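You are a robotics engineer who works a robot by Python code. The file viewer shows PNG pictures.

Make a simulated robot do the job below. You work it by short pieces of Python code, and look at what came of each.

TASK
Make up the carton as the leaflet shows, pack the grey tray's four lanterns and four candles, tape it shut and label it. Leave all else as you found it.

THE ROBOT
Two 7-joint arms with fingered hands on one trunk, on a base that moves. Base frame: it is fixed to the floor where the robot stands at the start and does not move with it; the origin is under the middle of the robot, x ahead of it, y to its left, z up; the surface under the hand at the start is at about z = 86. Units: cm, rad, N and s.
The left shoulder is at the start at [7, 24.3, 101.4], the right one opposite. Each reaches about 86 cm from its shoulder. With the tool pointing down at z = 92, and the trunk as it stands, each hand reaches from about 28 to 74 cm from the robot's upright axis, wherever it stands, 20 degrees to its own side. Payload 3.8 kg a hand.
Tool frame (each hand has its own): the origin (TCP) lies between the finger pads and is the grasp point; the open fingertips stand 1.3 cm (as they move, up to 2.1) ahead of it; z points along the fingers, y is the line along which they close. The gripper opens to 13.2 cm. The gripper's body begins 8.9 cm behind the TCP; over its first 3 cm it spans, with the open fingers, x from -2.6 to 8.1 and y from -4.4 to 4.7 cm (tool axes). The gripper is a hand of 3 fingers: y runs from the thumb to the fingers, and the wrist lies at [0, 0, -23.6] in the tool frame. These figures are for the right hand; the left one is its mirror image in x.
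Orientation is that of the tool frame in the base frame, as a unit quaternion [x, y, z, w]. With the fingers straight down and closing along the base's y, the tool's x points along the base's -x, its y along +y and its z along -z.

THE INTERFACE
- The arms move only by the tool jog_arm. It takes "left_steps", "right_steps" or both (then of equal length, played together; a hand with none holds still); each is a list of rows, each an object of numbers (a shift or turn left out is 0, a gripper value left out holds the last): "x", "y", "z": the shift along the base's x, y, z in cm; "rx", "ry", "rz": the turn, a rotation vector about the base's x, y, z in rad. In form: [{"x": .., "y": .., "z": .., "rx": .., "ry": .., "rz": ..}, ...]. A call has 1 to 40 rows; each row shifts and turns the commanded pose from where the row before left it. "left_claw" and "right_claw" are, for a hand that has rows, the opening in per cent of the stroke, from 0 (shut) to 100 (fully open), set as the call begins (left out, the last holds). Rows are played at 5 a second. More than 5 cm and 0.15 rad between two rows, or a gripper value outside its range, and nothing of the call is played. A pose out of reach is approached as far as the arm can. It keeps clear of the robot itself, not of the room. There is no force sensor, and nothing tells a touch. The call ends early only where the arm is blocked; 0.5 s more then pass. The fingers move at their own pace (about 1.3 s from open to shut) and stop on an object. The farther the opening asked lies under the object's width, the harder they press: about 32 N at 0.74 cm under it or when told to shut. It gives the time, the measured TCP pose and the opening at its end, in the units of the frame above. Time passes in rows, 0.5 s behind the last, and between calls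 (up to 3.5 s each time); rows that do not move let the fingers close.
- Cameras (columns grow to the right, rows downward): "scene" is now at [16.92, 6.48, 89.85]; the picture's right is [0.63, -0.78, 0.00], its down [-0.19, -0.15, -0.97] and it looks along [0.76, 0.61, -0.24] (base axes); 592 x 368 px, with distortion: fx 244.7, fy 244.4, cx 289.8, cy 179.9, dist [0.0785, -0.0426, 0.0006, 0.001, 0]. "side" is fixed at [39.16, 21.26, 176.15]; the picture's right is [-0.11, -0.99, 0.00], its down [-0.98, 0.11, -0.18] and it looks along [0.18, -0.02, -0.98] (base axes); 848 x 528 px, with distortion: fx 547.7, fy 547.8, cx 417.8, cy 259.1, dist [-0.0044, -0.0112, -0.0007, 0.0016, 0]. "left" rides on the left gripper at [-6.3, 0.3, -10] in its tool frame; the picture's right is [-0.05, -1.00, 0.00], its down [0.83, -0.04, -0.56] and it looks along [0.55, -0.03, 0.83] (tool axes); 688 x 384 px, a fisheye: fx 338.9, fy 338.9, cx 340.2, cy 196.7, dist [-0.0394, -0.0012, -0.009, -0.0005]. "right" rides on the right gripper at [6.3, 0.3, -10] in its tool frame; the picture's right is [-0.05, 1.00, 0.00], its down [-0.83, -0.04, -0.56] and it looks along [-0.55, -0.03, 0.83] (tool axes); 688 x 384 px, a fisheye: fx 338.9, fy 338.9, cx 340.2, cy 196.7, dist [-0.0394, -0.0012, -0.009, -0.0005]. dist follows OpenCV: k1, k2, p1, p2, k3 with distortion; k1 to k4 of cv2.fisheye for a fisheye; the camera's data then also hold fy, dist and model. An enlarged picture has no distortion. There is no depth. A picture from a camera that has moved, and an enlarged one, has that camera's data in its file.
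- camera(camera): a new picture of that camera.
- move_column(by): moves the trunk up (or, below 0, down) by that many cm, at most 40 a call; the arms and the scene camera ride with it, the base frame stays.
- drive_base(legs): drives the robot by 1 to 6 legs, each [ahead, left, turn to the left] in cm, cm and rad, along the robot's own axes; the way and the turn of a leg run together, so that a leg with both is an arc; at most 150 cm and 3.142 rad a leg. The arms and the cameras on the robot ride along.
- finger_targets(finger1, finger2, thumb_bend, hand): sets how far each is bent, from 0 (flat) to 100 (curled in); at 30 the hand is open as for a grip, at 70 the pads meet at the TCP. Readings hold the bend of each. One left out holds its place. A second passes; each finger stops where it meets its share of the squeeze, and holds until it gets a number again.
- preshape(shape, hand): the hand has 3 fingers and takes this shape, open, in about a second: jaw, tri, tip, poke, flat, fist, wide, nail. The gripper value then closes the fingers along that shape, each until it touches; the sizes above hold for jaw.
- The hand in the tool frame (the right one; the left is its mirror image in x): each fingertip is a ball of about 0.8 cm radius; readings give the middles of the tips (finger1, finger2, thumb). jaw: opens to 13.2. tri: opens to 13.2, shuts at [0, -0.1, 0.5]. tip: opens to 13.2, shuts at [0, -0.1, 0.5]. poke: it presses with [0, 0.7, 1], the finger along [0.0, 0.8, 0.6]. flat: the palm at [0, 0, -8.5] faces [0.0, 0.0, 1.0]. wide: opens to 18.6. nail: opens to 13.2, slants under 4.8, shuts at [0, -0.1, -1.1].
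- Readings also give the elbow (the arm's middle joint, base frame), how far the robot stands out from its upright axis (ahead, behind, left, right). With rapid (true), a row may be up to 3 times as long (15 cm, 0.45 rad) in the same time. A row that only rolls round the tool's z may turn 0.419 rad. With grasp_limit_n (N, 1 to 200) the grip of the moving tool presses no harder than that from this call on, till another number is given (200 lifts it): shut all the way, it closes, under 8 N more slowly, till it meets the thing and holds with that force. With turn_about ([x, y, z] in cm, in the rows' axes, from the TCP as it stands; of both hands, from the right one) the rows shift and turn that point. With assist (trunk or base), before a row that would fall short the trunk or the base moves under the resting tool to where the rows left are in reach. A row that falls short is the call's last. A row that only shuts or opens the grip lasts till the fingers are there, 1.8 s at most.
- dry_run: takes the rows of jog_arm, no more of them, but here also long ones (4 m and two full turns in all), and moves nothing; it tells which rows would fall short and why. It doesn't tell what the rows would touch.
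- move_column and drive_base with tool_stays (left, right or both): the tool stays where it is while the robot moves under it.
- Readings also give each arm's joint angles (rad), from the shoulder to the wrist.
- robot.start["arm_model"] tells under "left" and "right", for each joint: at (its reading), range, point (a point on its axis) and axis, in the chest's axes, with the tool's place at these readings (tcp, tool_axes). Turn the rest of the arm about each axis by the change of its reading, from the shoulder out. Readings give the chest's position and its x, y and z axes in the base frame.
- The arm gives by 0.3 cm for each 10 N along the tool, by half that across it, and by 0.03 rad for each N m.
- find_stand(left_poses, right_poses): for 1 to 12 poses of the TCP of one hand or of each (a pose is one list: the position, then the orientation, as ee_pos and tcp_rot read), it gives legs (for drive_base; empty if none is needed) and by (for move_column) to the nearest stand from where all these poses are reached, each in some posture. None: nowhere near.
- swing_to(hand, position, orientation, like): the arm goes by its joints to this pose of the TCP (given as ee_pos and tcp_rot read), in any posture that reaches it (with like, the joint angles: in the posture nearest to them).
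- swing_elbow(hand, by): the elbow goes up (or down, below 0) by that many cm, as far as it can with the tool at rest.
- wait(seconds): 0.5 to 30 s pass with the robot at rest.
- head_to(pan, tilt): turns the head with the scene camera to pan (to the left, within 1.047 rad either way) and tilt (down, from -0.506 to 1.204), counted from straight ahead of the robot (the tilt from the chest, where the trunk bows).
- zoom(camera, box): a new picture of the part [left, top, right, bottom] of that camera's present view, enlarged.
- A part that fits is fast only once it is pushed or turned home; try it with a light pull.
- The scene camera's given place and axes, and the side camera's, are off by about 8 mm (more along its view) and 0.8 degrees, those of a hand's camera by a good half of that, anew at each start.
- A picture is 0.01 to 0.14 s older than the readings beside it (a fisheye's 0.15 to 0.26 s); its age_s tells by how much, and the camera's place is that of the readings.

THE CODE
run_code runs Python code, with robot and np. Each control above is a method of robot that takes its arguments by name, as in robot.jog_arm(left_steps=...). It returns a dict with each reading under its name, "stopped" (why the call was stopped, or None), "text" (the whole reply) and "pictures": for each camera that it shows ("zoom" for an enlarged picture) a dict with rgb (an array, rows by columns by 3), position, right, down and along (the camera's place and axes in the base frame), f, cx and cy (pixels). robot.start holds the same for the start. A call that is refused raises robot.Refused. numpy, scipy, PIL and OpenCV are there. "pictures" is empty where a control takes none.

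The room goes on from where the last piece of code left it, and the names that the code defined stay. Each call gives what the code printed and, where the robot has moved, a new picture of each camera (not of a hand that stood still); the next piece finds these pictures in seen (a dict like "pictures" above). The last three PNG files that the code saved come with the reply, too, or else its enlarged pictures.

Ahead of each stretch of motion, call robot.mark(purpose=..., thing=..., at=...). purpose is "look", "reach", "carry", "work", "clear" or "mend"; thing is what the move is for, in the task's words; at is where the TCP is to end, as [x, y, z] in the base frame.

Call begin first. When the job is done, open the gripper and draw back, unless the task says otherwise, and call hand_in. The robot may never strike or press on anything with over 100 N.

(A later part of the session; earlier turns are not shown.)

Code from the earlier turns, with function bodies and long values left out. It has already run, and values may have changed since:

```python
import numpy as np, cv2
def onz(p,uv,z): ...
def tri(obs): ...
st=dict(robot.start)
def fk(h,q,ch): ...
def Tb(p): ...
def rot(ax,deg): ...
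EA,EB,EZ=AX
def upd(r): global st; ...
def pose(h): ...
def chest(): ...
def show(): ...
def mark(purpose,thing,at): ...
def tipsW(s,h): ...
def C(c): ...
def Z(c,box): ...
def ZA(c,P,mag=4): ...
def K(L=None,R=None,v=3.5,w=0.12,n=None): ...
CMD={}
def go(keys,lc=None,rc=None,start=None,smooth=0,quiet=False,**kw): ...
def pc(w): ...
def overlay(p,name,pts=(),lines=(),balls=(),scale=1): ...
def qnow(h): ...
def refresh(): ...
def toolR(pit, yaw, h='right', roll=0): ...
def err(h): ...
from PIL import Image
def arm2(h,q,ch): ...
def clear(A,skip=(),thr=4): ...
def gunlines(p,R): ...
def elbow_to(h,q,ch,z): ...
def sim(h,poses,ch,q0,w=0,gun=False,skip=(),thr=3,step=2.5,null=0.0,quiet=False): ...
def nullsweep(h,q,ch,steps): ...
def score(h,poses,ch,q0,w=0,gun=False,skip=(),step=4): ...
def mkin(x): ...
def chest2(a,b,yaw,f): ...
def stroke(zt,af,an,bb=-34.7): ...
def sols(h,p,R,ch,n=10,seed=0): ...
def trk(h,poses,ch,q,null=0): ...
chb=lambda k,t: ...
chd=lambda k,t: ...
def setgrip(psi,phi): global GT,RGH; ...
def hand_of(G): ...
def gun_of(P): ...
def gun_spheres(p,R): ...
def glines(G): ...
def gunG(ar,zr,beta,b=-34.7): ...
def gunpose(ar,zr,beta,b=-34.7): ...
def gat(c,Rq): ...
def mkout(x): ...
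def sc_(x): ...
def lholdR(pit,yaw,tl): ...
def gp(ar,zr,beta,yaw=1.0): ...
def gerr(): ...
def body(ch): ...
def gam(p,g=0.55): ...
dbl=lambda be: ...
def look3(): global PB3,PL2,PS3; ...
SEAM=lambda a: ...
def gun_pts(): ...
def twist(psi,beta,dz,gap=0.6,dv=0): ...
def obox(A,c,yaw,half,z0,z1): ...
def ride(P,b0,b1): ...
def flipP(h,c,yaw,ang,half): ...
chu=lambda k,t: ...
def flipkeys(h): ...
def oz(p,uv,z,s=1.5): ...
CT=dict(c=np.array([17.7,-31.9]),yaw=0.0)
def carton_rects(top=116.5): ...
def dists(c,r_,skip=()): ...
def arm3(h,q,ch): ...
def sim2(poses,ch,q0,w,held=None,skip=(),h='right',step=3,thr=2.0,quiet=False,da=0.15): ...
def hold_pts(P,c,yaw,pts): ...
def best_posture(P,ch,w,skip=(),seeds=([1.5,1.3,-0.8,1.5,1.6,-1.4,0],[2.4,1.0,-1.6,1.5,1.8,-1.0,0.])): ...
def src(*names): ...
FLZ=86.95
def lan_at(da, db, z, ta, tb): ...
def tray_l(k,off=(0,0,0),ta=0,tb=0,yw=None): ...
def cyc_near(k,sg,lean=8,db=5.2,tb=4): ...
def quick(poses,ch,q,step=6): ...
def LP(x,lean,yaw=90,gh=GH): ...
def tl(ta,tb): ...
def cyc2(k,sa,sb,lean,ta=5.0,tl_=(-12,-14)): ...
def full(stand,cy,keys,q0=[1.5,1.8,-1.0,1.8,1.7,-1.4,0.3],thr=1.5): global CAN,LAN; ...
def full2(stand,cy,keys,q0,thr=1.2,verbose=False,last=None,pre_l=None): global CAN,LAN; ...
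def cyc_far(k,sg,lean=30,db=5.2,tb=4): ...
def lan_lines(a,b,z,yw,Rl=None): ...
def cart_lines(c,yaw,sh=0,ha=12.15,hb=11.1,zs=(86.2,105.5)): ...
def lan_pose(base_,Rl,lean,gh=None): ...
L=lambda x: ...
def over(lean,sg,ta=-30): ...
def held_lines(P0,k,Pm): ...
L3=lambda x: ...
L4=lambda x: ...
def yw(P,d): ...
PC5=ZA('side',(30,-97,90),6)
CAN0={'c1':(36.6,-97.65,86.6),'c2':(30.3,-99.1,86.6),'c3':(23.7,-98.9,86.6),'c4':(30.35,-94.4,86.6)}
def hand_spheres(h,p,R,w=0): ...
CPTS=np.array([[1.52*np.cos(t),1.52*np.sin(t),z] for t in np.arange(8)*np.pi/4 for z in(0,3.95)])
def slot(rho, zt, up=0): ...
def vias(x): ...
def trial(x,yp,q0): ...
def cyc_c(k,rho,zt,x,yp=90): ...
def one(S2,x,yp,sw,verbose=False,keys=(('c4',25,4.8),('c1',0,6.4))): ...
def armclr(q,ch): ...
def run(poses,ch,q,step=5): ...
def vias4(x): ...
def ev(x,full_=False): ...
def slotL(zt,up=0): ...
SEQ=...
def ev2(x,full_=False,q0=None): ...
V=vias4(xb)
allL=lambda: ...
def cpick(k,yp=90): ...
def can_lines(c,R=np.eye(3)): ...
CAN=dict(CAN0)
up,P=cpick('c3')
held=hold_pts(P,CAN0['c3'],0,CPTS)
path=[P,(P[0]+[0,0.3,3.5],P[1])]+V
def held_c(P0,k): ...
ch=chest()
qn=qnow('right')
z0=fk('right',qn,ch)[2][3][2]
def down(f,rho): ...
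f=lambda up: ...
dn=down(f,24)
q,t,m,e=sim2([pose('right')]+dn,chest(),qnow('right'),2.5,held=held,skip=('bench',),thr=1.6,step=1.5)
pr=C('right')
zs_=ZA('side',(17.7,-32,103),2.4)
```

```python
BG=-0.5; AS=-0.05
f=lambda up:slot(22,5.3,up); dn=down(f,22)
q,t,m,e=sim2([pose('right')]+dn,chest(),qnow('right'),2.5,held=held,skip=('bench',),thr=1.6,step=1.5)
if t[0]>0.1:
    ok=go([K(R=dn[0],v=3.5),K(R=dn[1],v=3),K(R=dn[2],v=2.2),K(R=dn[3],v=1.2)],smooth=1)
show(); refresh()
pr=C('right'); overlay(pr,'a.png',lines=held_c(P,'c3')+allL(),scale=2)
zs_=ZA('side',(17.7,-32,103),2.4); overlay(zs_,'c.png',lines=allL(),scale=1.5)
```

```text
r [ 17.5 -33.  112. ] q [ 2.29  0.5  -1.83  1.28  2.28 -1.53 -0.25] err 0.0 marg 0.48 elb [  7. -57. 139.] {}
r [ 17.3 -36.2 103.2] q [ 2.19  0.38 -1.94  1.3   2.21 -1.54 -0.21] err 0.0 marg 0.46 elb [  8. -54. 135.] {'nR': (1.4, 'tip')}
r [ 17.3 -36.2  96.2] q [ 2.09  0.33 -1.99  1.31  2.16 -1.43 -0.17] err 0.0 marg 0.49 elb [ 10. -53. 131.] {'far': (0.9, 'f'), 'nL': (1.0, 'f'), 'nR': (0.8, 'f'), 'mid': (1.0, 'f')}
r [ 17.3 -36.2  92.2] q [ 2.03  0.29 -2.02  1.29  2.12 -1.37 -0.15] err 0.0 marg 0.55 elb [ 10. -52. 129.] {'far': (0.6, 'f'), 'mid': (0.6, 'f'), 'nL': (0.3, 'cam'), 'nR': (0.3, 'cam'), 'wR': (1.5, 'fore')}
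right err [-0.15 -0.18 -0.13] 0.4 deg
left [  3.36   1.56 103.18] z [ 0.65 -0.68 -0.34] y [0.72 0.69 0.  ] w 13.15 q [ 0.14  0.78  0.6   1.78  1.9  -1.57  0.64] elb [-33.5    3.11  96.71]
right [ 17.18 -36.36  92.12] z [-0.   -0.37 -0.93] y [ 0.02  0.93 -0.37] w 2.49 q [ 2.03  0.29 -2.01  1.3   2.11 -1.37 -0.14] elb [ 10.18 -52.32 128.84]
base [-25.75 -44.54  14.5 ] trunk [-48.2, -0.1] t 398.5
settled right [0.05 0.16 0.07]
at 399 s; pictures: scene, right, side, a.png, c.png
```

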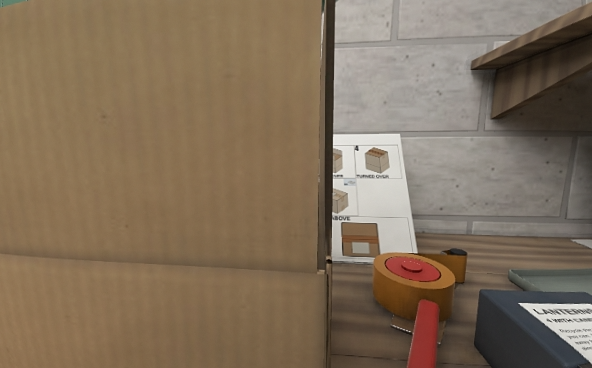

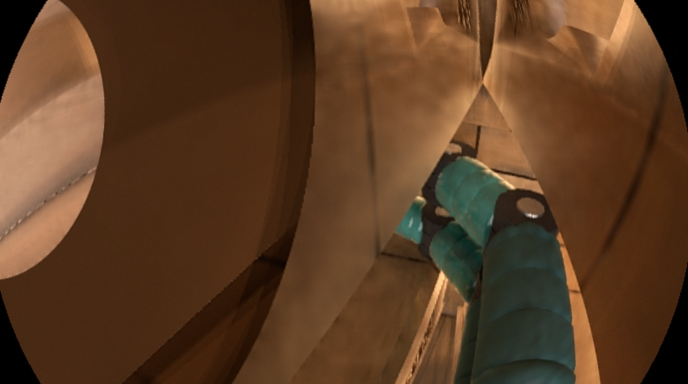

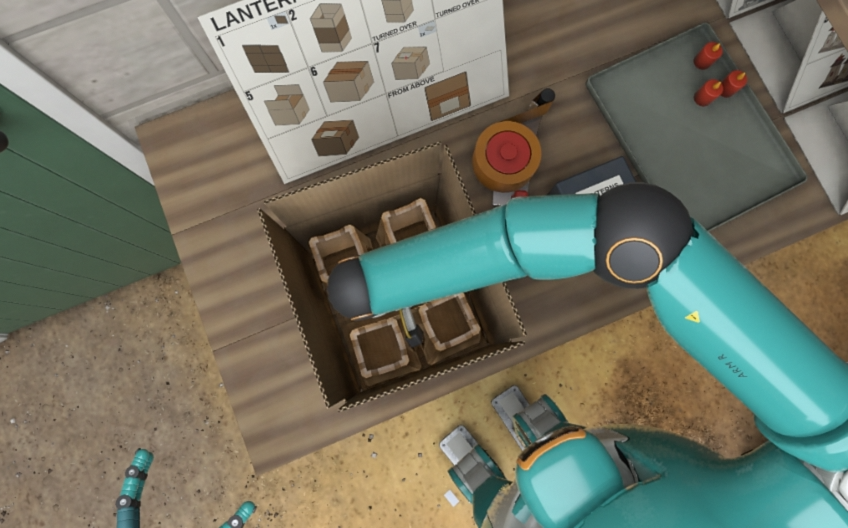

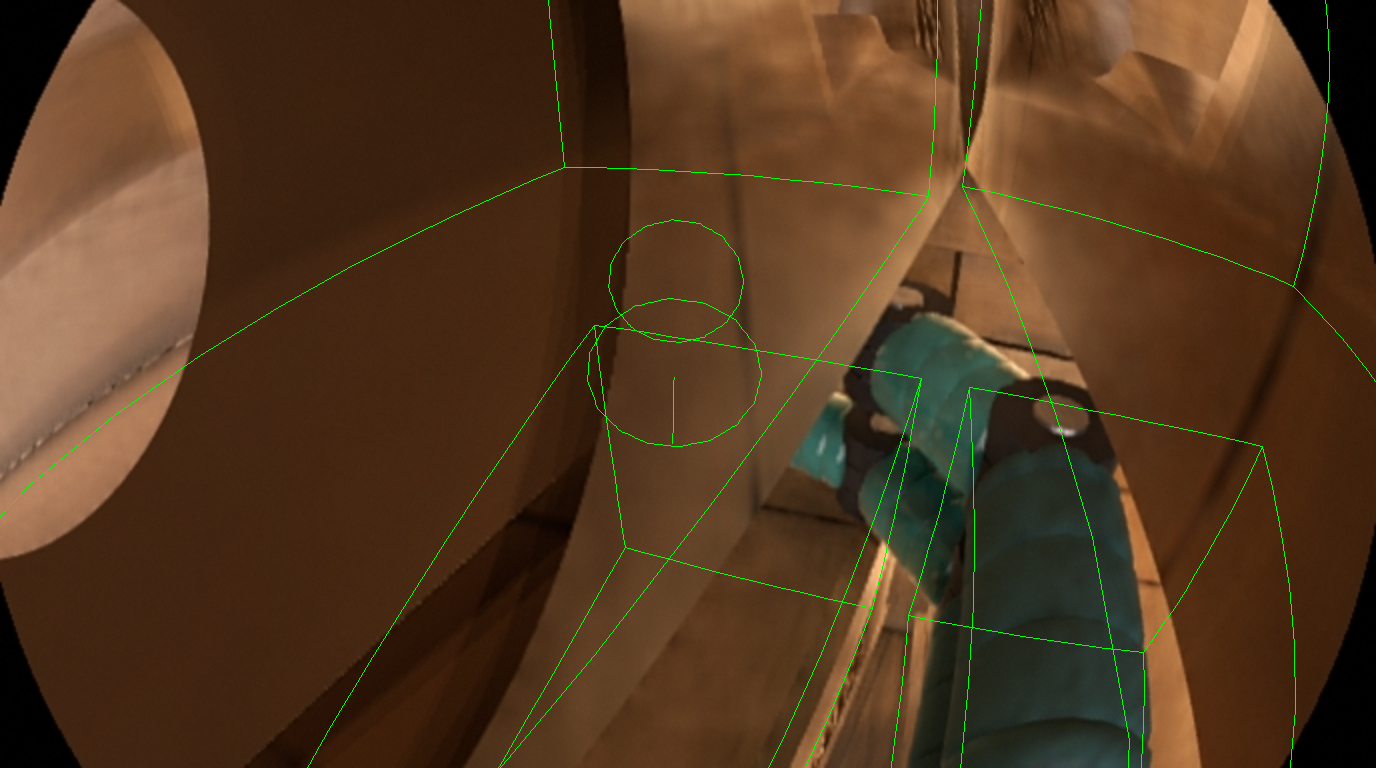

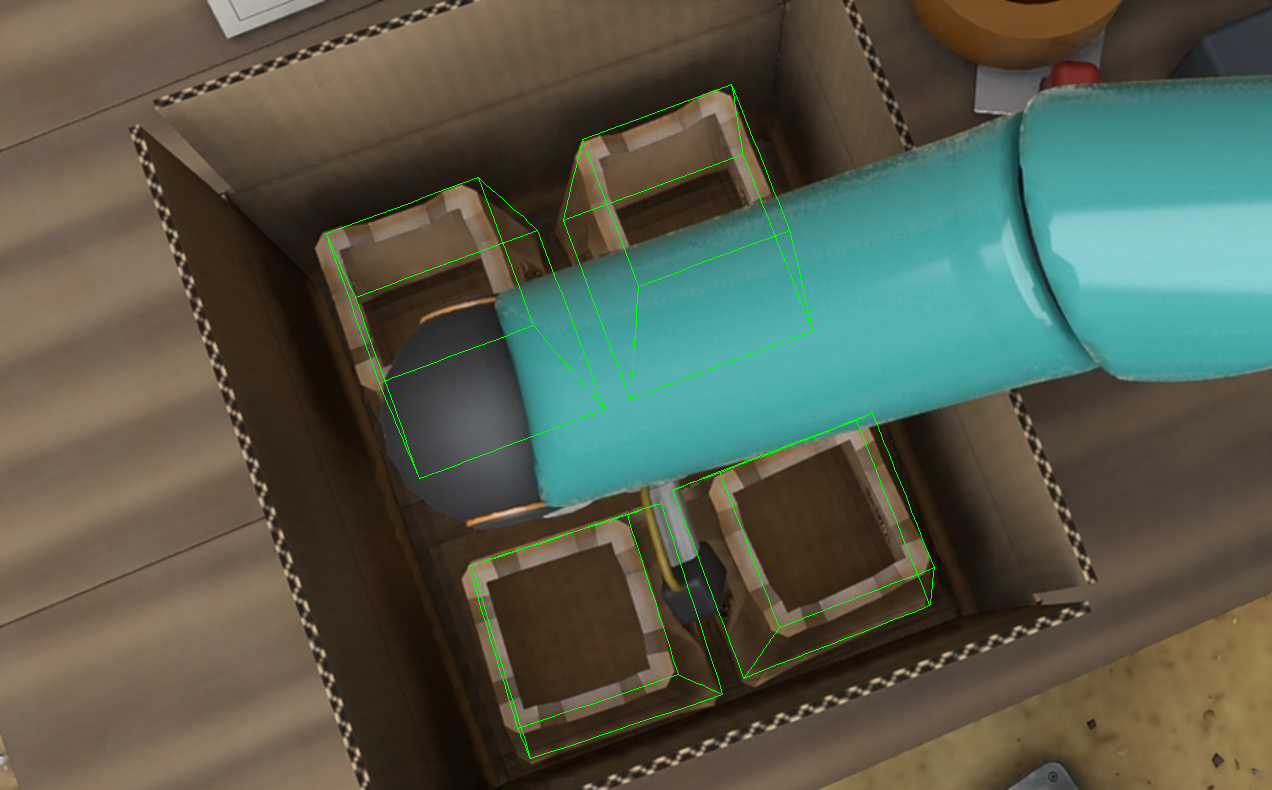

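```python
def cback(dn,k):
    up,P=cpick(k); path=[dn[3],dn[2],dn[1],dn[0]]+V[::-1]+[up]
    q,t,m,e=sim2(path+[P],chest(),qnow('right'),4.4,skip=('bench',k),thr=1.8,step=2.5)
    return path,P,t
path,P,t=cback(dn,'c4')
mark('clear','candle',dn[0][0])
go([K(R=dn[3],n=1)],rc=pc(4.2),start=CMD.copy())
ok=go([K(R=dn[2],v=1.6),K(R=dn[1],v=3),K(R=dn[0],v=3.5)],start=CMD.copy(),smooth=1)
refresh(); PIN=C('right'); Image.fromarray(PIN['rgb']).resize((1376,768)).save('b.png')
if ok and t[0]>0.1:
    mark('reach','candle',P[0])
    ok=go([K(R=p,v=4,w=0.145) for p in V[::-1]]+[K(R=path[-1],v=3)],rc=pc(4.8),start=CMD.copy(),smooth=1)
show(); refresh()
pr=Z('right',[200,60,500,330]); overlay(pr,'a.png',lines=can_lines(CAN0['c4'])+can_lines(CAN0['c2']),scale=1.2)
zs_=ZA('side',(17.7,-32,98),2.4); overlay(zs_,'c.png',lines=allL(),scale=1.5)
```

```text
r [ 17.3 -36.2  96.2] q [ 2.09  0.33 -1.98  1.31  2.15 -1.43 -0.16] err 0.0 marg 0.57 elb [ 10. -53. 131.] {'far': (0.8, 'tip'), 'mid': (0.8, 'f'), 'nL': (0.7, 'cam'), 'nR': (0.5, 'cam')}
r [ 17.3 -36.2 103.2] q [ 2.19  0.39 -1.93  1.3   2.2  -1.55 -0.2 ] err 0.0 marg 0.46 elb [  9. -54. 135.] {'far': (1.2, 'tip'), 'mid': (1.1, 'f'), 'nL': (1.2, 'f'), 'nR': (1.0, 'tip')}
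r [ 17.5 -33.  112. ] q [ 2.28  0.51 -1.82  1.28  2.27 -1.53 -0.24] err 0.0 marg 0.46 elb [  8. -57. 139.] {}
r [ 17.8 -33.7 123. ] q [ 2.32  0.82 -1.65  1.38  2.37 -1.41 -0.33] err 0.0 marg 0.49 elb [  7. -67. 142.] {}
r [ 11.8 -51.4 123. ] q [ 2.43  1.47 -1.66  2.05  2.28 -1.36 -0.28] err 0.0 marg 0.46 elb [ -0. -86. 139.] {}
r [ 12.9 -79.4 104.5] q [ 2.18  2.14 -1.94  2.35  1.62 -1.5  -0.37] err 0.0 marg 0.16 elb [-14. -98. 127.] {}
r [ 20.  -84.9  94. ] q [ 1.96  1.82 -2.18  1.94  1.61 -1.19  0.71] err 0.0 marg 0.19 elb [ -5. -95. 130.] {}
r [ 30.  -94.   94.8] q [ 1.76  1.58 -2.15  1.17  2.13 -1.18 -0.01] err 0.0 marg 0.38 elb [  2. -91. 128.] {'shelf': (1.2, 'fore')}
r [ 30.2 -94.2  90.4] q [ 1.65  1.52 -2.15  1.13  2.19 -1.08 -0.05] err 0.0 marg 0.41 elb [  3. -90. 127.] {'c1': (1.2, 'f')}
right err [-0.14 -0.17 -0.12] 0.3 deg
right err [ 0.07 -0.16 -0.25] 0.3 deg
right err [ 0.12  0.03 -0.56] 0.4 deg
left [  3.41   1.56 103.16] z [ 0.65 -0.68 -0.34] y [0.73 0.69 0.  ] w 13.15 q [ 0.14  0.78  0.6   1.78  1.89 -1.57  0.63] elb [-33.57   3.01  96.62]
right [ 30.14 -93.92  94.19] z [-0.  0. -1.] y [ 1.    0.01 -0.  ] w 4.69 q [ 1.67  1.58 -2.04  1.16  2.1  -1.19 -0.02] elb [  2.21 -91.38 127.53]
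base [-25.75 -44.54  14.5 ] trunk [-48.2, -0.1] t 408.7
at 409 s; pictures: scene, right, side, b.png, a.png, c.png
```

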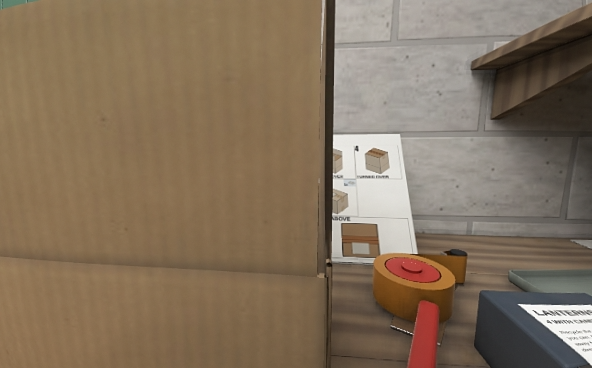

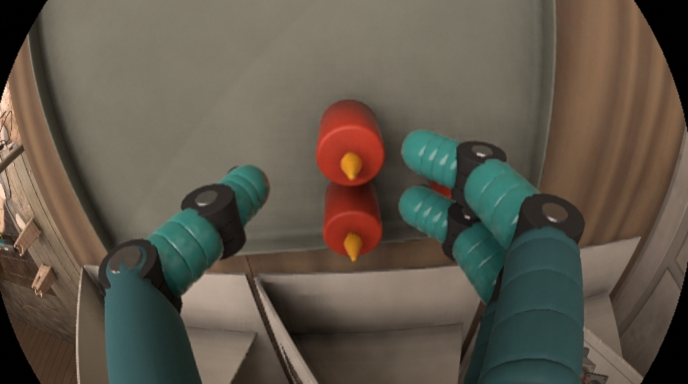

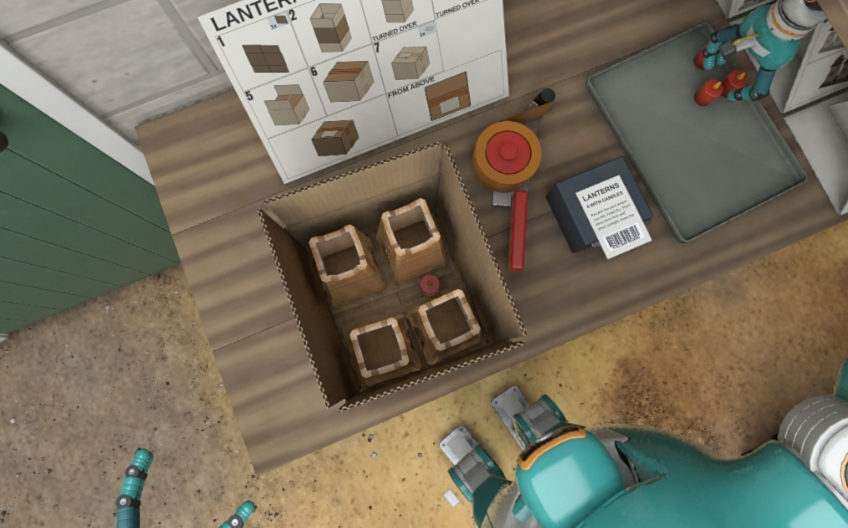

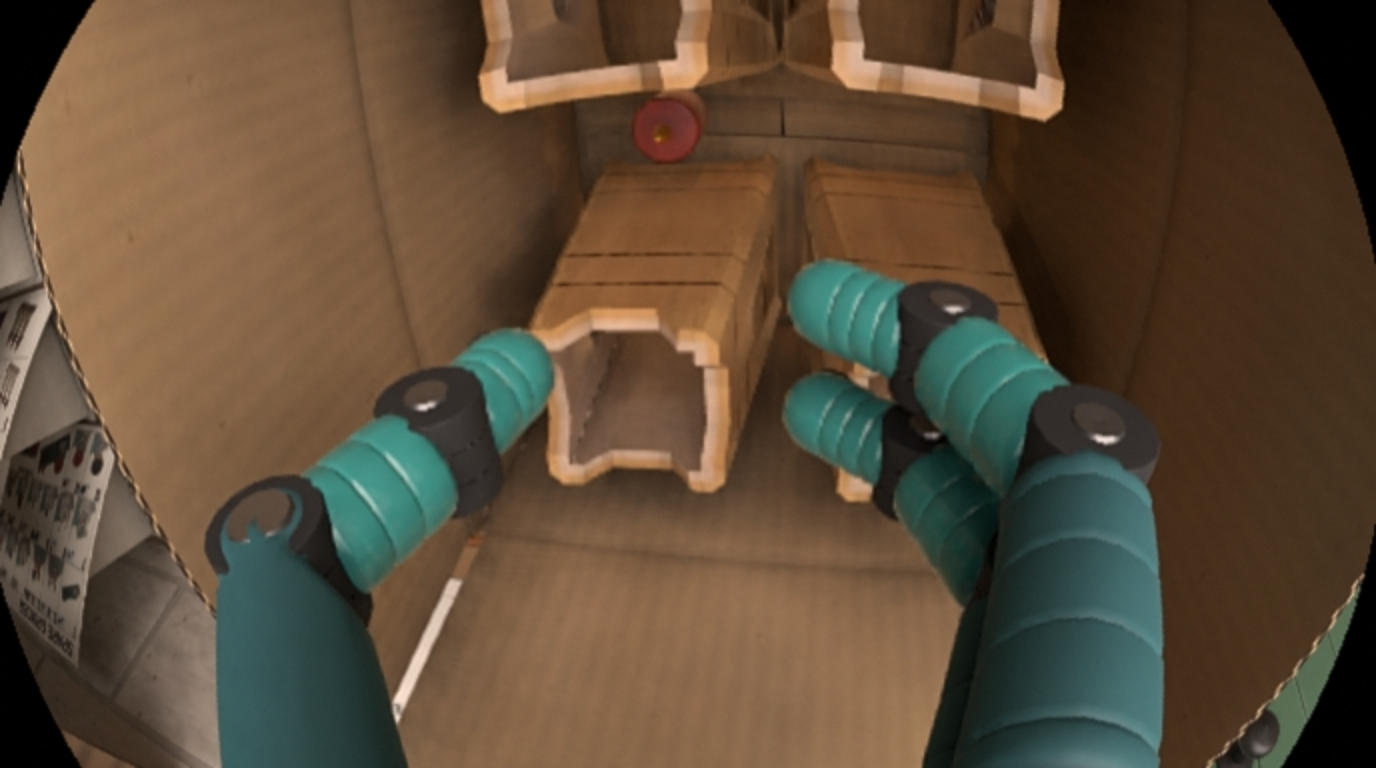

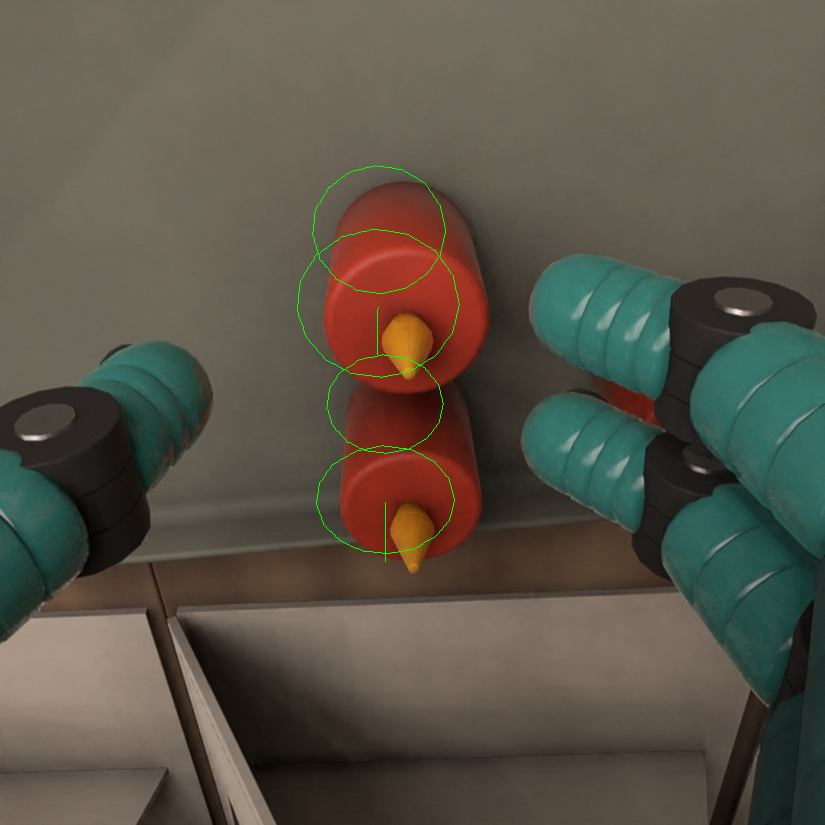

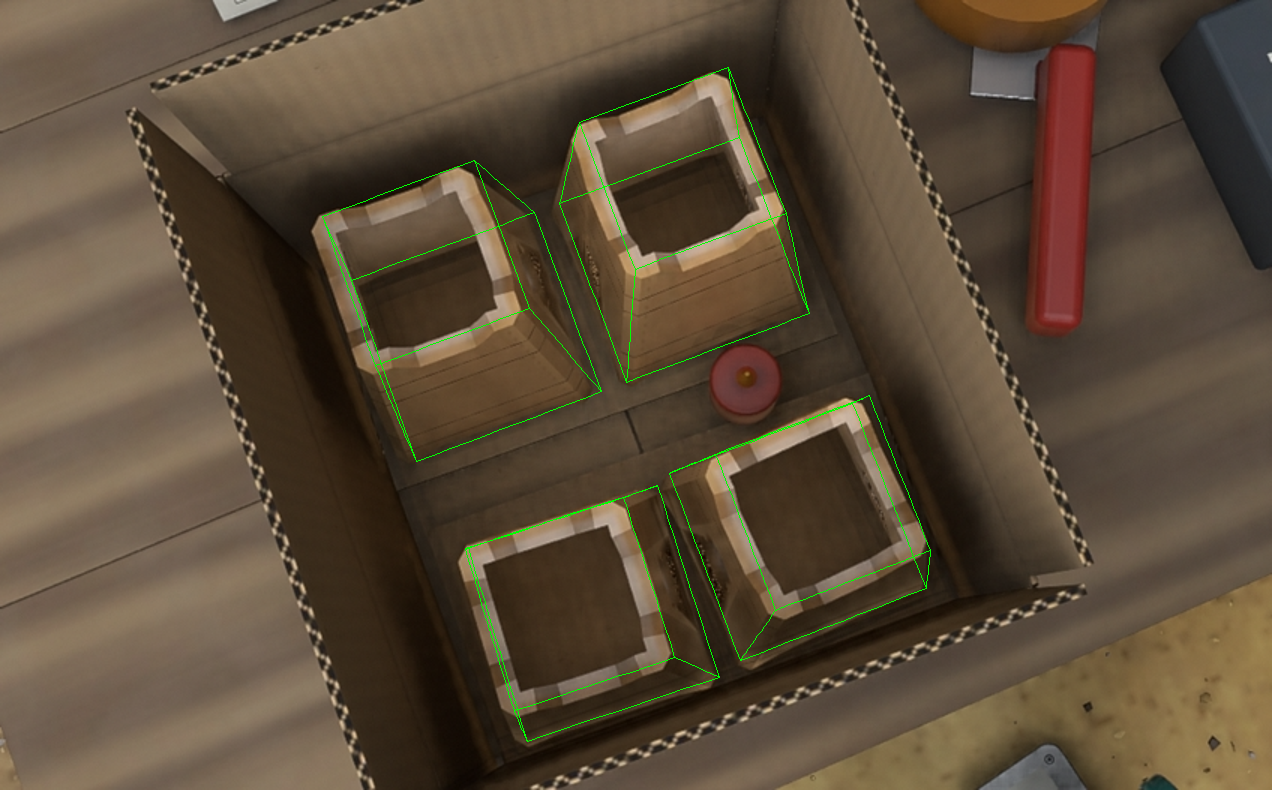

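```python
c1p=onz(zs_,np.array((746,381))/1.5,FLZ+3.95); print('packed candle',c1p,rot(EZ,-CT['yaw'])@(c1p-np.r_[CT['c'],FLZ]))
CAN['p1']=(c1p[0],c1p[1],FLZ)
print('c4',onz(pr,np.array((407,321))/1.2,90.55),CAN0['c4']); print('c2',onz(pr,np.array((411,507))/1.2,90.55),CAN0['c2'])
print(tri([(pr,np.array((409,372))/1.2),(PC5,(381,241))]))
print(pose('right')[0],CMD['right'][0], pr.get('age_s'))
q=qnow('right'); print('fk',fk('right',q,chest())[0], armclr(q,chest()))
zz=ZA('side',(30,-97,92),6); overlay(zz,'a.png',lines=can_lines(CAN0['c4'])+can_lines(CAN0['c2'])+can_lines(CAN0['c1']),balls=tipsW(st,'right'),scale=1.5)
pr2=Z('right',[200,60,500,330]); overlay(pr2,'b.png',lines=can_lines(CAN0['c4'])+can_lines(CAN0['c2']),scale=1.2)
```

```text
packed candle [ 17.36 -36.81  90.9 ] [-0.   -5.34  3.95]
c4 [ 30.76 -94.56  90.55] (30.220000000000002, -94.25, 86.6)
c2 [ 30.73 -99.1   90.55] (30.17, -98.94999999999999, 86.6)
(array([ 30.75, -95.26,  91.29]), [0.02, 0.02])
[ 30.18 -93.95  94.1 ] [ 30.02 -93.95  94.75] 0.227
fk [ 30.16 -94.    94.29] (np.float64(1.528047897181735), 9)
at 409 s; pictures: a.png, b.png
```

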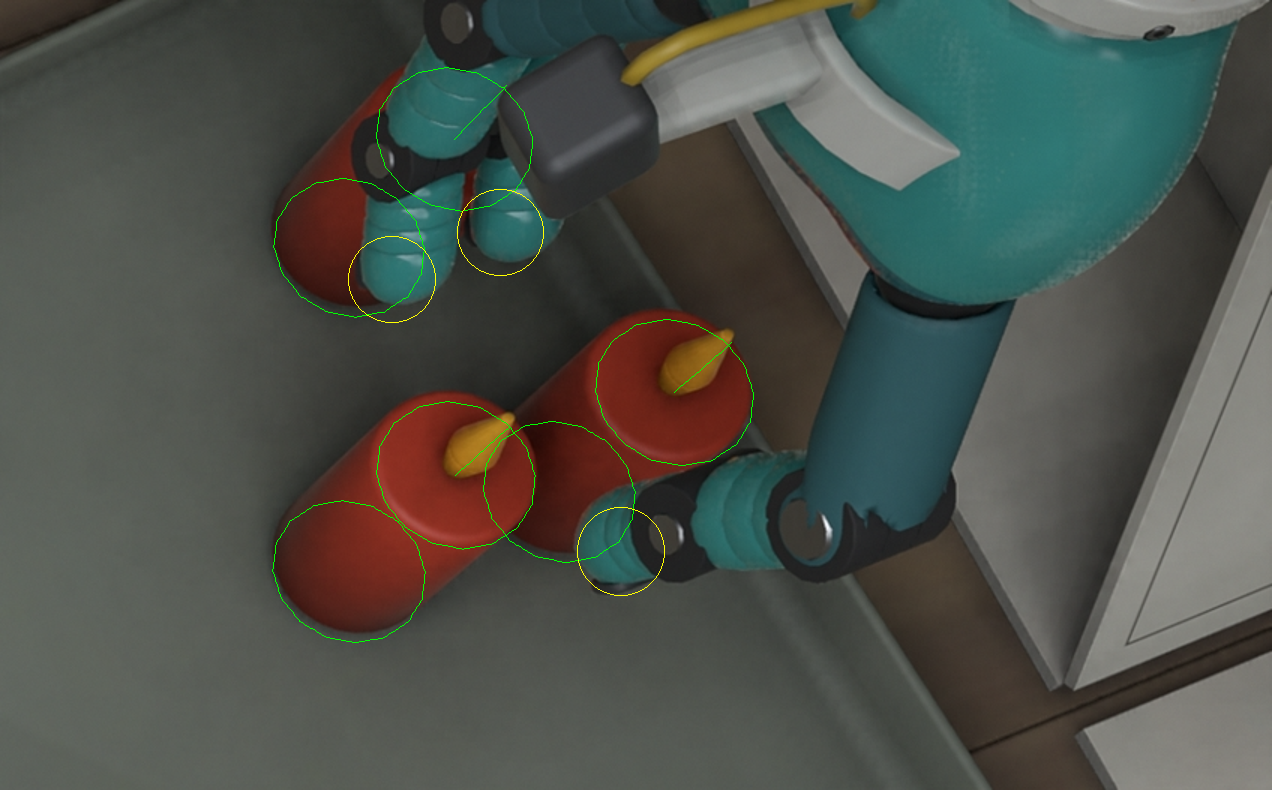

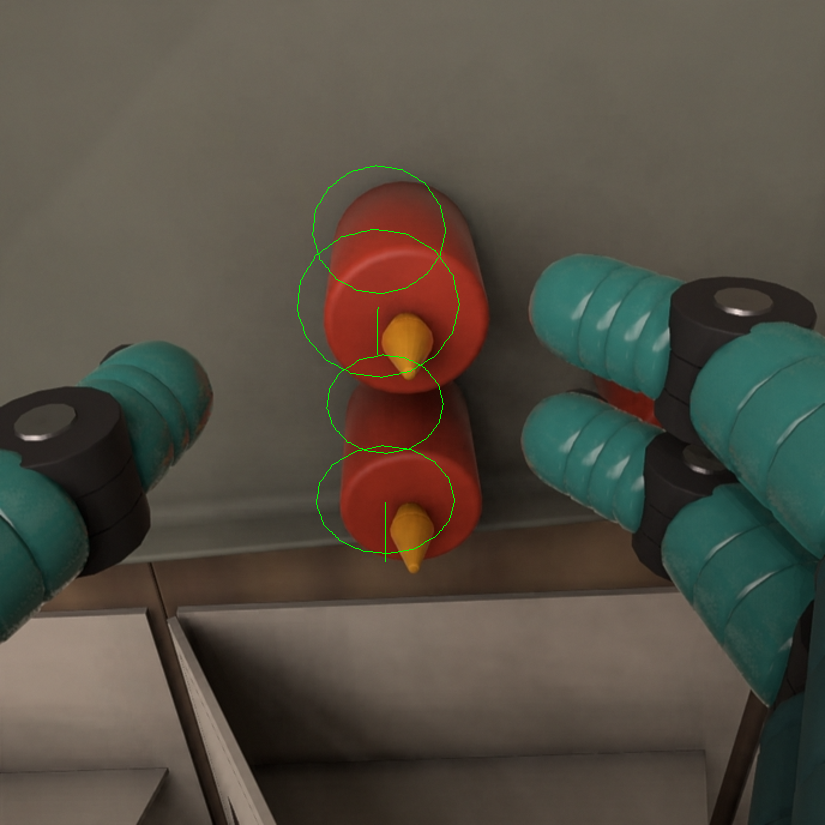

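```python
CAN0['c4']=(30.3,-94.35,86.6); CAN0['c2']=(30.25,-99.0,86.6); CAN0['c1']=(36.55,-97.6,86.6)
for k in('c1','c2','c4'): CAN[k]=CAN0[k]
def cgrab(k):
    up,P=cpick(k); mark('reach','candle',P[0])
    go([K(R=P,v=1.3)],start=CMD.copy()); go([K(R=P,n=1)],rc=0,start=CMD.copy(),grasp_limit_n=10); print('w',st['right_width'],tipsW(st,'right').mean(0))
    return P
def ccarry(k,P,f,rho,lift=4.6):
    held=hold_pts(P,CAN0[k],0,CPTS); CAN.pop(k,None); dn=down(f,rho)
    path=[P,(P[0]+[0,0.5,lift],P[1])]+V
    q,t,m,e=sim2(path+dn,chest(),qnow('right'),2.5,held=held,skip=('bench','rimR'),thr=1.5,step=2.5)
    if 2.0<st['right_width']<3.4 and t[0]>0.05:
        mark('carry','candle',dn[3][0])
        ok=go([K(R=path[1],v=1.8)]+[K(R=p,v=4,w=0.145) for p in V],start=CMD.copy(),smooth=1)
        q,t,m,e=sim2([V[3]]+dn,chest(),qnow('right'),2.5,held=held,skip=('bench',),thr=1.5,step=2,quiet=True); print(t,st['right_width'])
        if ok and t[0]>0.05 and st['right_width']>2:
            ok=go([K(R=dn[0],v=3.5),K(R=dn[1],v=3),K(R=dn[2],v=2.2),K(R=dn[3],v=1.2)],start=CMD.copy(),smooth=1)
            return dn,ok
    return dn,False
P=cgrab('c4')
f=lambda up:slot(4,6.1,up); print(rot(EZ,-CT['yaw'])@(f(0)[0]-np.r_[CT['c'],FLZ]))
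dn,ok=ccarry('c4',P,f,4); print(ok); show()
```

```text
right err [-0.14 -0.02 -0.29] 0.2 deg
right err [-0.13  0.01 -0.31] 0.2 deg
w 2.54 [ 31.02 -94.35  89.61]
[-0.05 -1.53  6.1 ]
r [ 30.3 -93.8  94.9] q [ 1.71  1.57 -2.08  1.16  2.1  -1.2  -0.  ] err 0.0 marg 0.49 elb [  2. -91. 128.] {'shelf': (1.2, 'fore')}
r [ 20.  -84.9  94. ] q [ 1.91  1.81 -2.15  1.94  1.61 -1.19  0.71] err 0.0 marg 0.42 elb [ -5. -95. 130.] {'shelf': (1.5, 'fore')}
r [ 12.9 -79.4 104.5] q [ 2.14  2.13 -1.92  2.35  1.62 -1.49 -0.37] err 0.0 marg 0.16 elb [-14. -98. 127.] {}
r [ 11.8 -51.4 123. ] q [ 2.41  1.47 -1.65  2.05  2.28 -1.36 -0.28] err 0.0 marg 0.16 elb [ -0. -87. 140.] {}
r [ 17.8 -33.7 123. ] q [ 2.31  0.81 -1.65  1.38  2.37 -1.41 -0.33] err 0.0 marg 0.49 elb [  7. -67. 142.] {}
r [ 17.5 -33.  112. ] q [ 2.26  0.6  -1.79  1.39  2.26 -1.41 -0.22] err 0.0 marg 0.52 elb [  8. -60. 139.] {}
r [ 17.4 -33.  104. ] q [ 2.17  0.54 -1.85  1.45  2.19 -1.29 -0.17] err 0.0 marg 0.62 elb [ 10. -59. 136.] {}
r [ 17.4 -33.   97. ] q [ 2.08  0.48 -1.91  1.48  2.11 -1.16 -0.13] err 0.0 marg 0.65 elb [ 11. -58. 133.] {'mid': (1.1, 'f'), 'nL': (1.2, 'f'), 'nR': (1.2, 'load'), 'far': (1.4, 'load')}
r [ 17.4 -33.   93. ] q [ 2.02  0.45 -1.95  1.47  2.07 -1.1  -0.11] err 0.0 marg 0.62 elb [ 11. -57. 131.] {'far': (1.0, 'palm'), 'mid': (0.8, 'f'), 'nL': (0.8, 'f'), 'nR': (0.6, 'cam'), 'p1': (0.5, 'load'), 'wR': (1.5, 'fore')}
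right err [ 0.31 -0.2  -0.05] 0.3 deg
(0.5334218874553529, 'p1', 'load') 2.36
right err [-0.01 -0.1  -0.22] 0.4 deg
True
left [  3.36   1.57 103.17] z [ 0.65 -0.68 -0.34] y [0.72 0.69 0.  ] w 13.15 q [ 0.14  0.78  0.6   1.78  1.9  -1.57  0.64] elb [-33.48   3.28  96.63]
right [ 17.38 -33.1   92.83] z [ 0.   -0.07 -1.  ] y [ 0.02  1.   -0.07] w 2.36 q [ 2.03  0.45 -1.95  1.48  2.06 -1.09 -0.1 ] elb [ 11.42 -56.88 130.87]
base [-25.75 -44.54  14.5 ] trunk [-48.2, -0.1] t 422.5
at 423 s; pictures: scene, right, side
```

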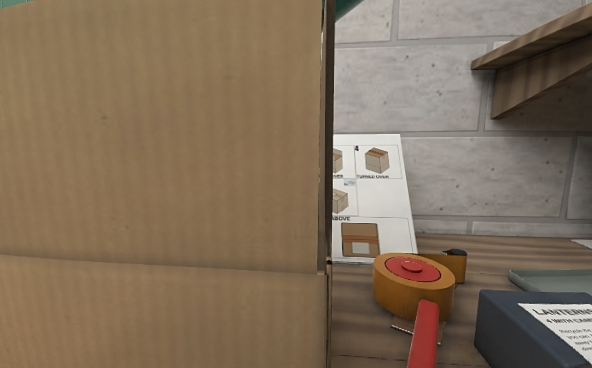

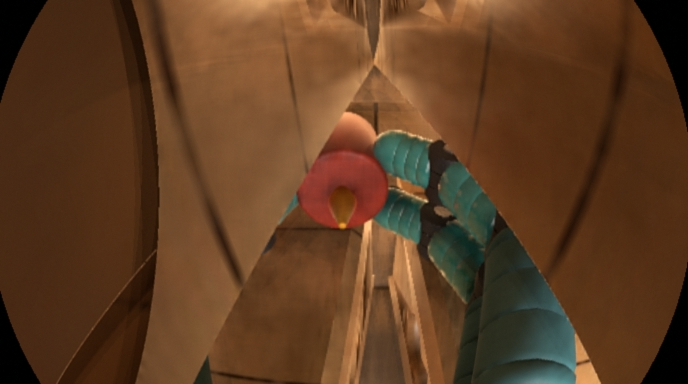

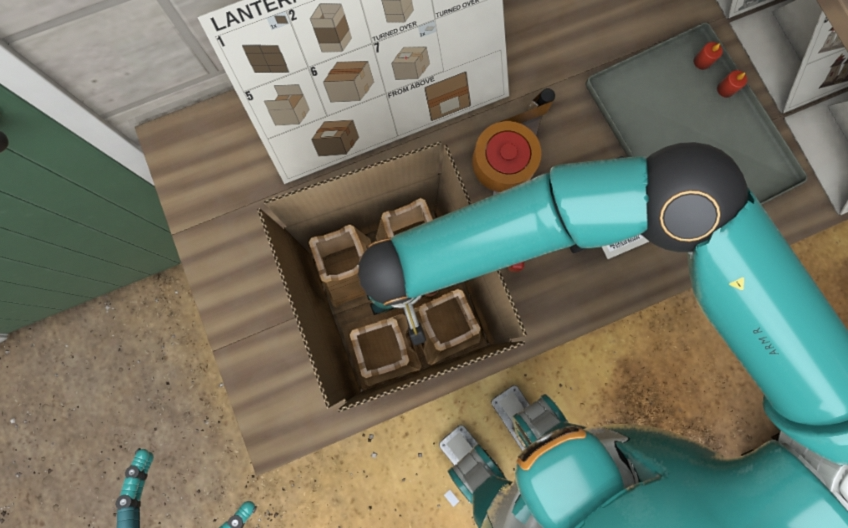

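```python
def crelease(dn,knext,wopen=3.7):
    path,P,t=cback(dn,knext)
    mark('clear','candle',dn[0][0])
    go([K(R=dn[3],n=1)],rc=pc(wopen),start=CMD.copy())
    ok=go([K(R=dn[2],v=1.6),K(R=dn[1],v=3),K(R=dn[0],v=3.5)],start=CMD.copy(),smooth=1)
    if ok and t[0]>-0.3:
        mark('reach','candle',P[0])
        ok=go([K(R=p,v=4,w=0.145) for p in V[::-1]]+[K(R=(path[-1][0]+[-1.2,2,0.3],path[-1][1]),v=3),K(R=path[-1],v=1.2)],rc=pc(4.8),start=CMD.copy(),smooth=1)
    show(); refresh()
    pr=Z('right',[200,60,500,330]); overlay(pr,'a.png',lines=can_lines(CAN0[knext]),scale=1.2)
    zs_=ZA('side',(17.7,-32,98),2.4); overlay(zs_,'c.png',lines=allL(),scale=1.5); return pr,zs_
pr,zs_=crelease(dn,'c2')
```

```text
r [ 17.4 -33.   97. ] q [ 2.09  0.5  -1.91  1.49  2.11 -1.16 -0.12] err 0.0 marg 0.64 elb [ 11. -58. 133.] {'far': (1.6, 'palm'), 'mid': (0.9, 'f'), 'nL': (1.0, 'f'), 'nR': (0.9, 'cam'), 'p1': (1.1, 'tip')}
r [ 17.4 -33.  104. ] q [ 2.18  0.55 -1.86  1.46  2.18 -1.29 -0.17] err 0.0 marg 0.67 elb [ 10. -59. 136.] {'mid': (1.3, 'f'), 'nL': (1.3, 'f')}
r [ 17.5 -33.  112. ] q [ 2.27  0.61 -1.79  1.4   2.26 -1.41 -0.22] err 0.0 marg 0.60 elb [  8. -60. 139.] {}
r [ 17.8 -33.7 123. ] q [ 2.32  0.82 -1.65  1.39  2.37 -1.41 -0.33] err 0.0 marg 0.49 elb [  7. -67. 142.] {}
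r [ 11.8 -51.4 123. ] q [ 2.43  1.48 -1.66  2.05  2.28 -1.37 -0.29] err 0.0 marg 0.46 elb [ -0. -86. 139.] {}
r [ 12.9 -79.4 104.5] q [ 2.17  2.15 -1.93  2.35  1.62 -1.5  -0.38] err 0.0 marg 0.16 elb [-14. -98. 127.] {}
r [ 20.  -84.9  94. ] q [ 1.95  1.82 -2.18  1.94  1.61 -1.19  0.7 ] err 0.0 marg 0.19 elb [ -5. -95. 130.] {}
r [ 30.  -98.7  94.8] q [ 1.68  1.55 -2.15  0.97  2.22 -1.21 -0.2 ] err 0.0 marg 0.38 elb [  3. -91. 127.] {'shelf': (1.7, 'fore')}
r [ 30.2 -99.   90.4] q [ 1.55  1.49 -2.14  0.92  2.3  -1.13 -0.24] err 0.0 marg 0.42 elb [  4. -90. 125.] {'c1': (0.6, 'f'), 'rimR': (1.0, 'tip')}
right err [-0.01 -0.11 -0.21] 0.4 deg
right err [ 0.02 -0.16  0.11] 0.4 deg
right err [ 0.09 -0.04 -0.16] 0.2 deg
left [  3.37   1.56 103.18] z [ 0.65 -0.68 -0.34] y [0.72 0.69 0.  ] w 13.15 q [ 0.14  0.78  0.6   1.78  1.89 -1.57  0.63] elb [-33.57   3.38  96.68]
right [ 30.14 -98.74  94.59] z [-0.  0. -1.] y [ 1.  0. -0.] w 4.82 q [ 1.59  1.55 -2.02  0.97  2.17 -1.24 -0.18] elb [  2.6  -91.67 126.43]
base [-25.75 -44.54  14.5 ] trunk [-48.2, -0.1] t 433.1
at 433 s; pictures: scene, right, side, a.png, c.png
```

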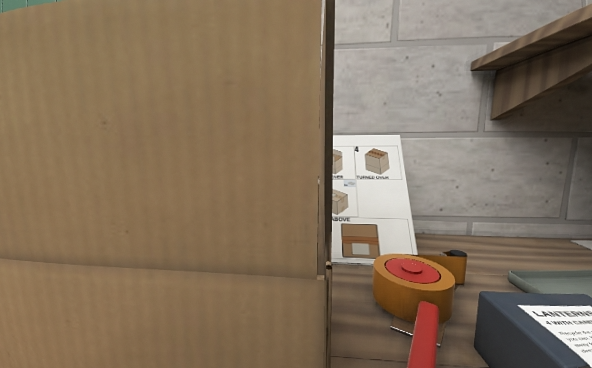

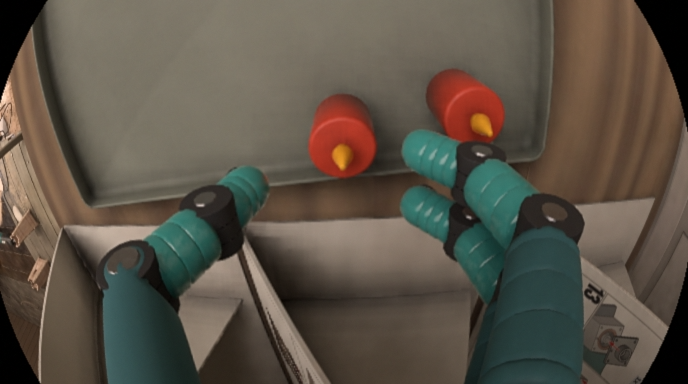

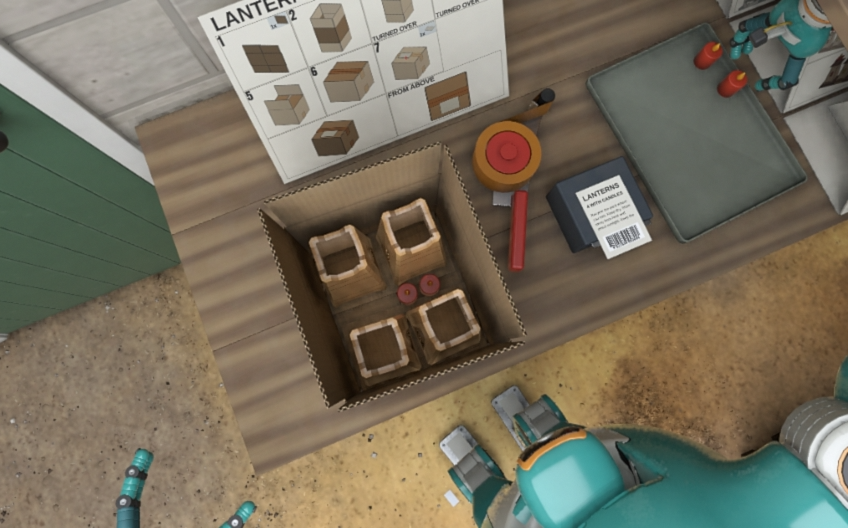

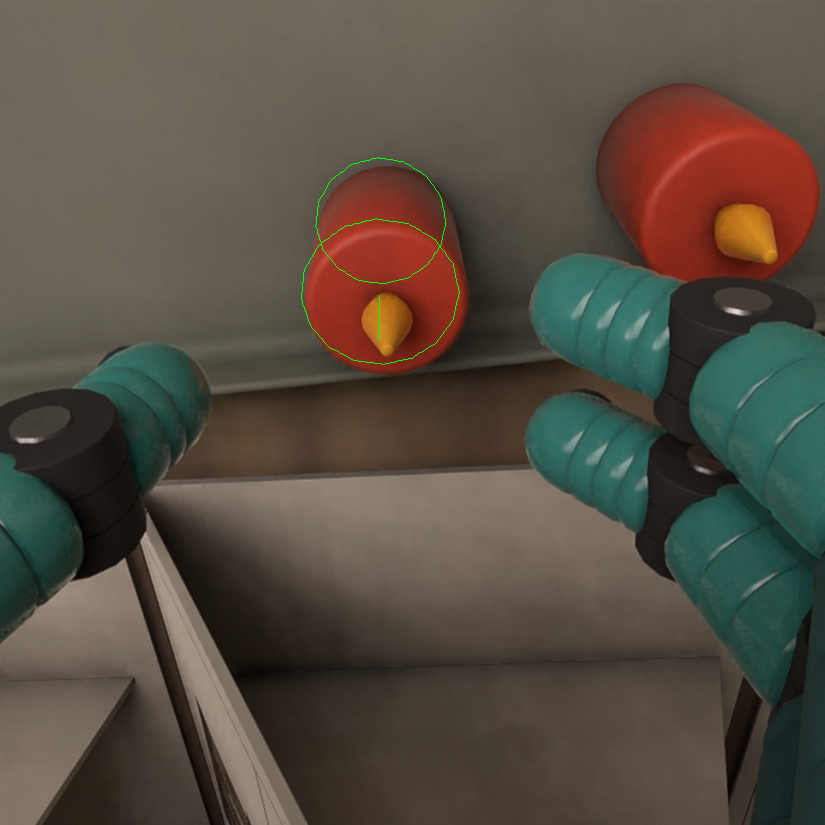

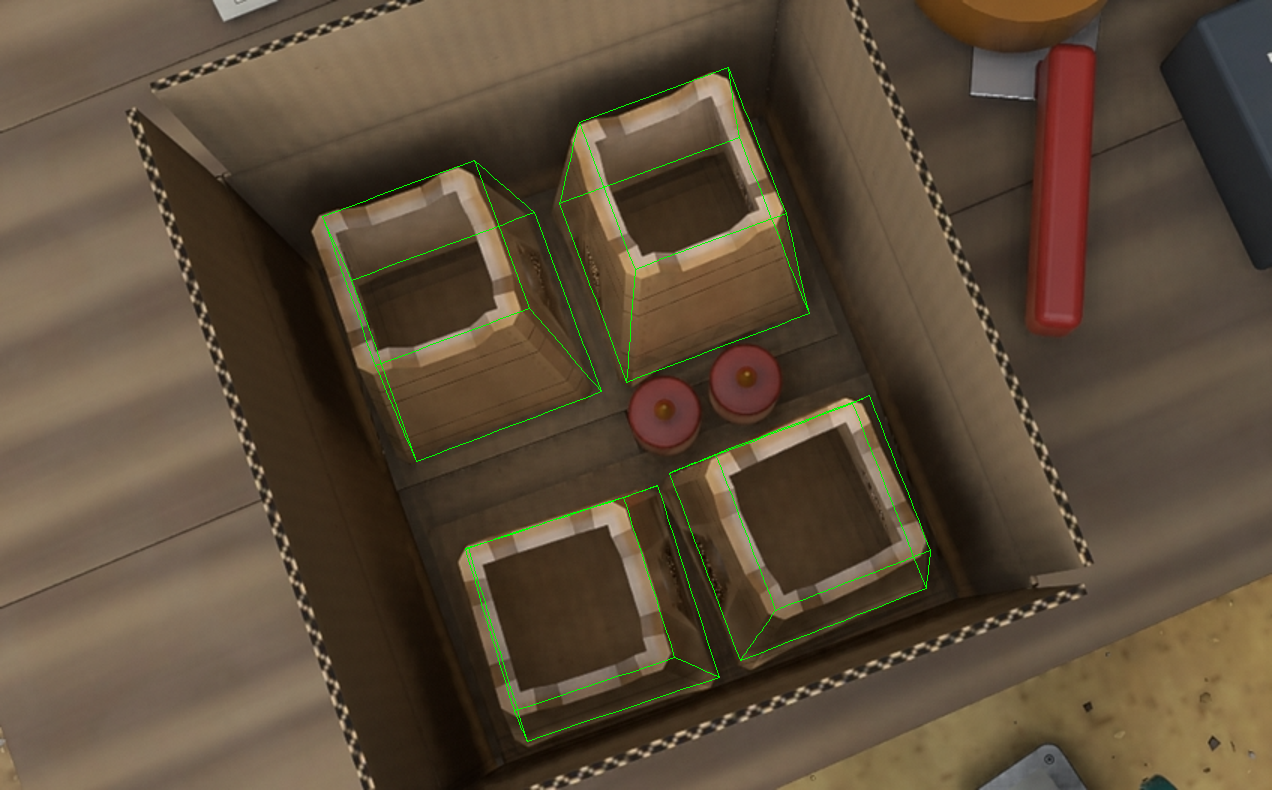

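```python
c2p=onz(zs_,np.array((665,412))/1.5,FLZ+3.95); print(rot(EZ,-CT['yaw'])@(c2p-np.r_[CT['c'],FLZ])); CAN['p2']=(c2p[0],c2p[1],FLZ)
CAN0['c2']=(30.3,-99.1,86.6)
P=cgrab('c2'); ch=chest()
q3=run([P,(P[0]+[0,0.5,4.6],P[1])]+V,ch,qnow('right'),2.5)[0]; z0=fk('right',q3,ch)[2][3][2]
def slotL(zt,up=0,b=4.9,rho=-6):
    Rc=rot(EZ,CT['yaw']); return np.r_[CT['c'],FLZ]+Rc@np.array([-0.15,b,zt+up]),Rc@rot(EB,3)@rot(EA,-rho)@toolR(90,180)
for dz in(0,2,4):
    qq=elbow_to('right',q3,ch,z0+dz) if dz else q3
    print(dz,[round(run([V[3]]+down(f,r_),ch,qq,2.5)[2],1) for f,r_ in((lambda up:slot(-11.5,7.0,up),-11.5),(lambda up:slot(-11.5,7.6,up),-11.5),(lambda up:slotL(8.5,up),-6))])
```

```text
[-0.02 -1.53  3.95]
right err [-0.   -0.06 -0.2 ] 0.2 deg
right err [ 0.04 -0.05 -0.16] 0.2 deg
w 2.64 [ 30.82 -99.14  89.71]
0 [np.float64(0.0), np.float64(0.5), np.float64(3.2)]
2 [np.float64(0.6), np.float64(1.0), np.float64(4.0)]
4 [np.float64(1.2), np.float64(1.6), np.float64(4.9)]
at 436 s; pictures: scene, right, side
```

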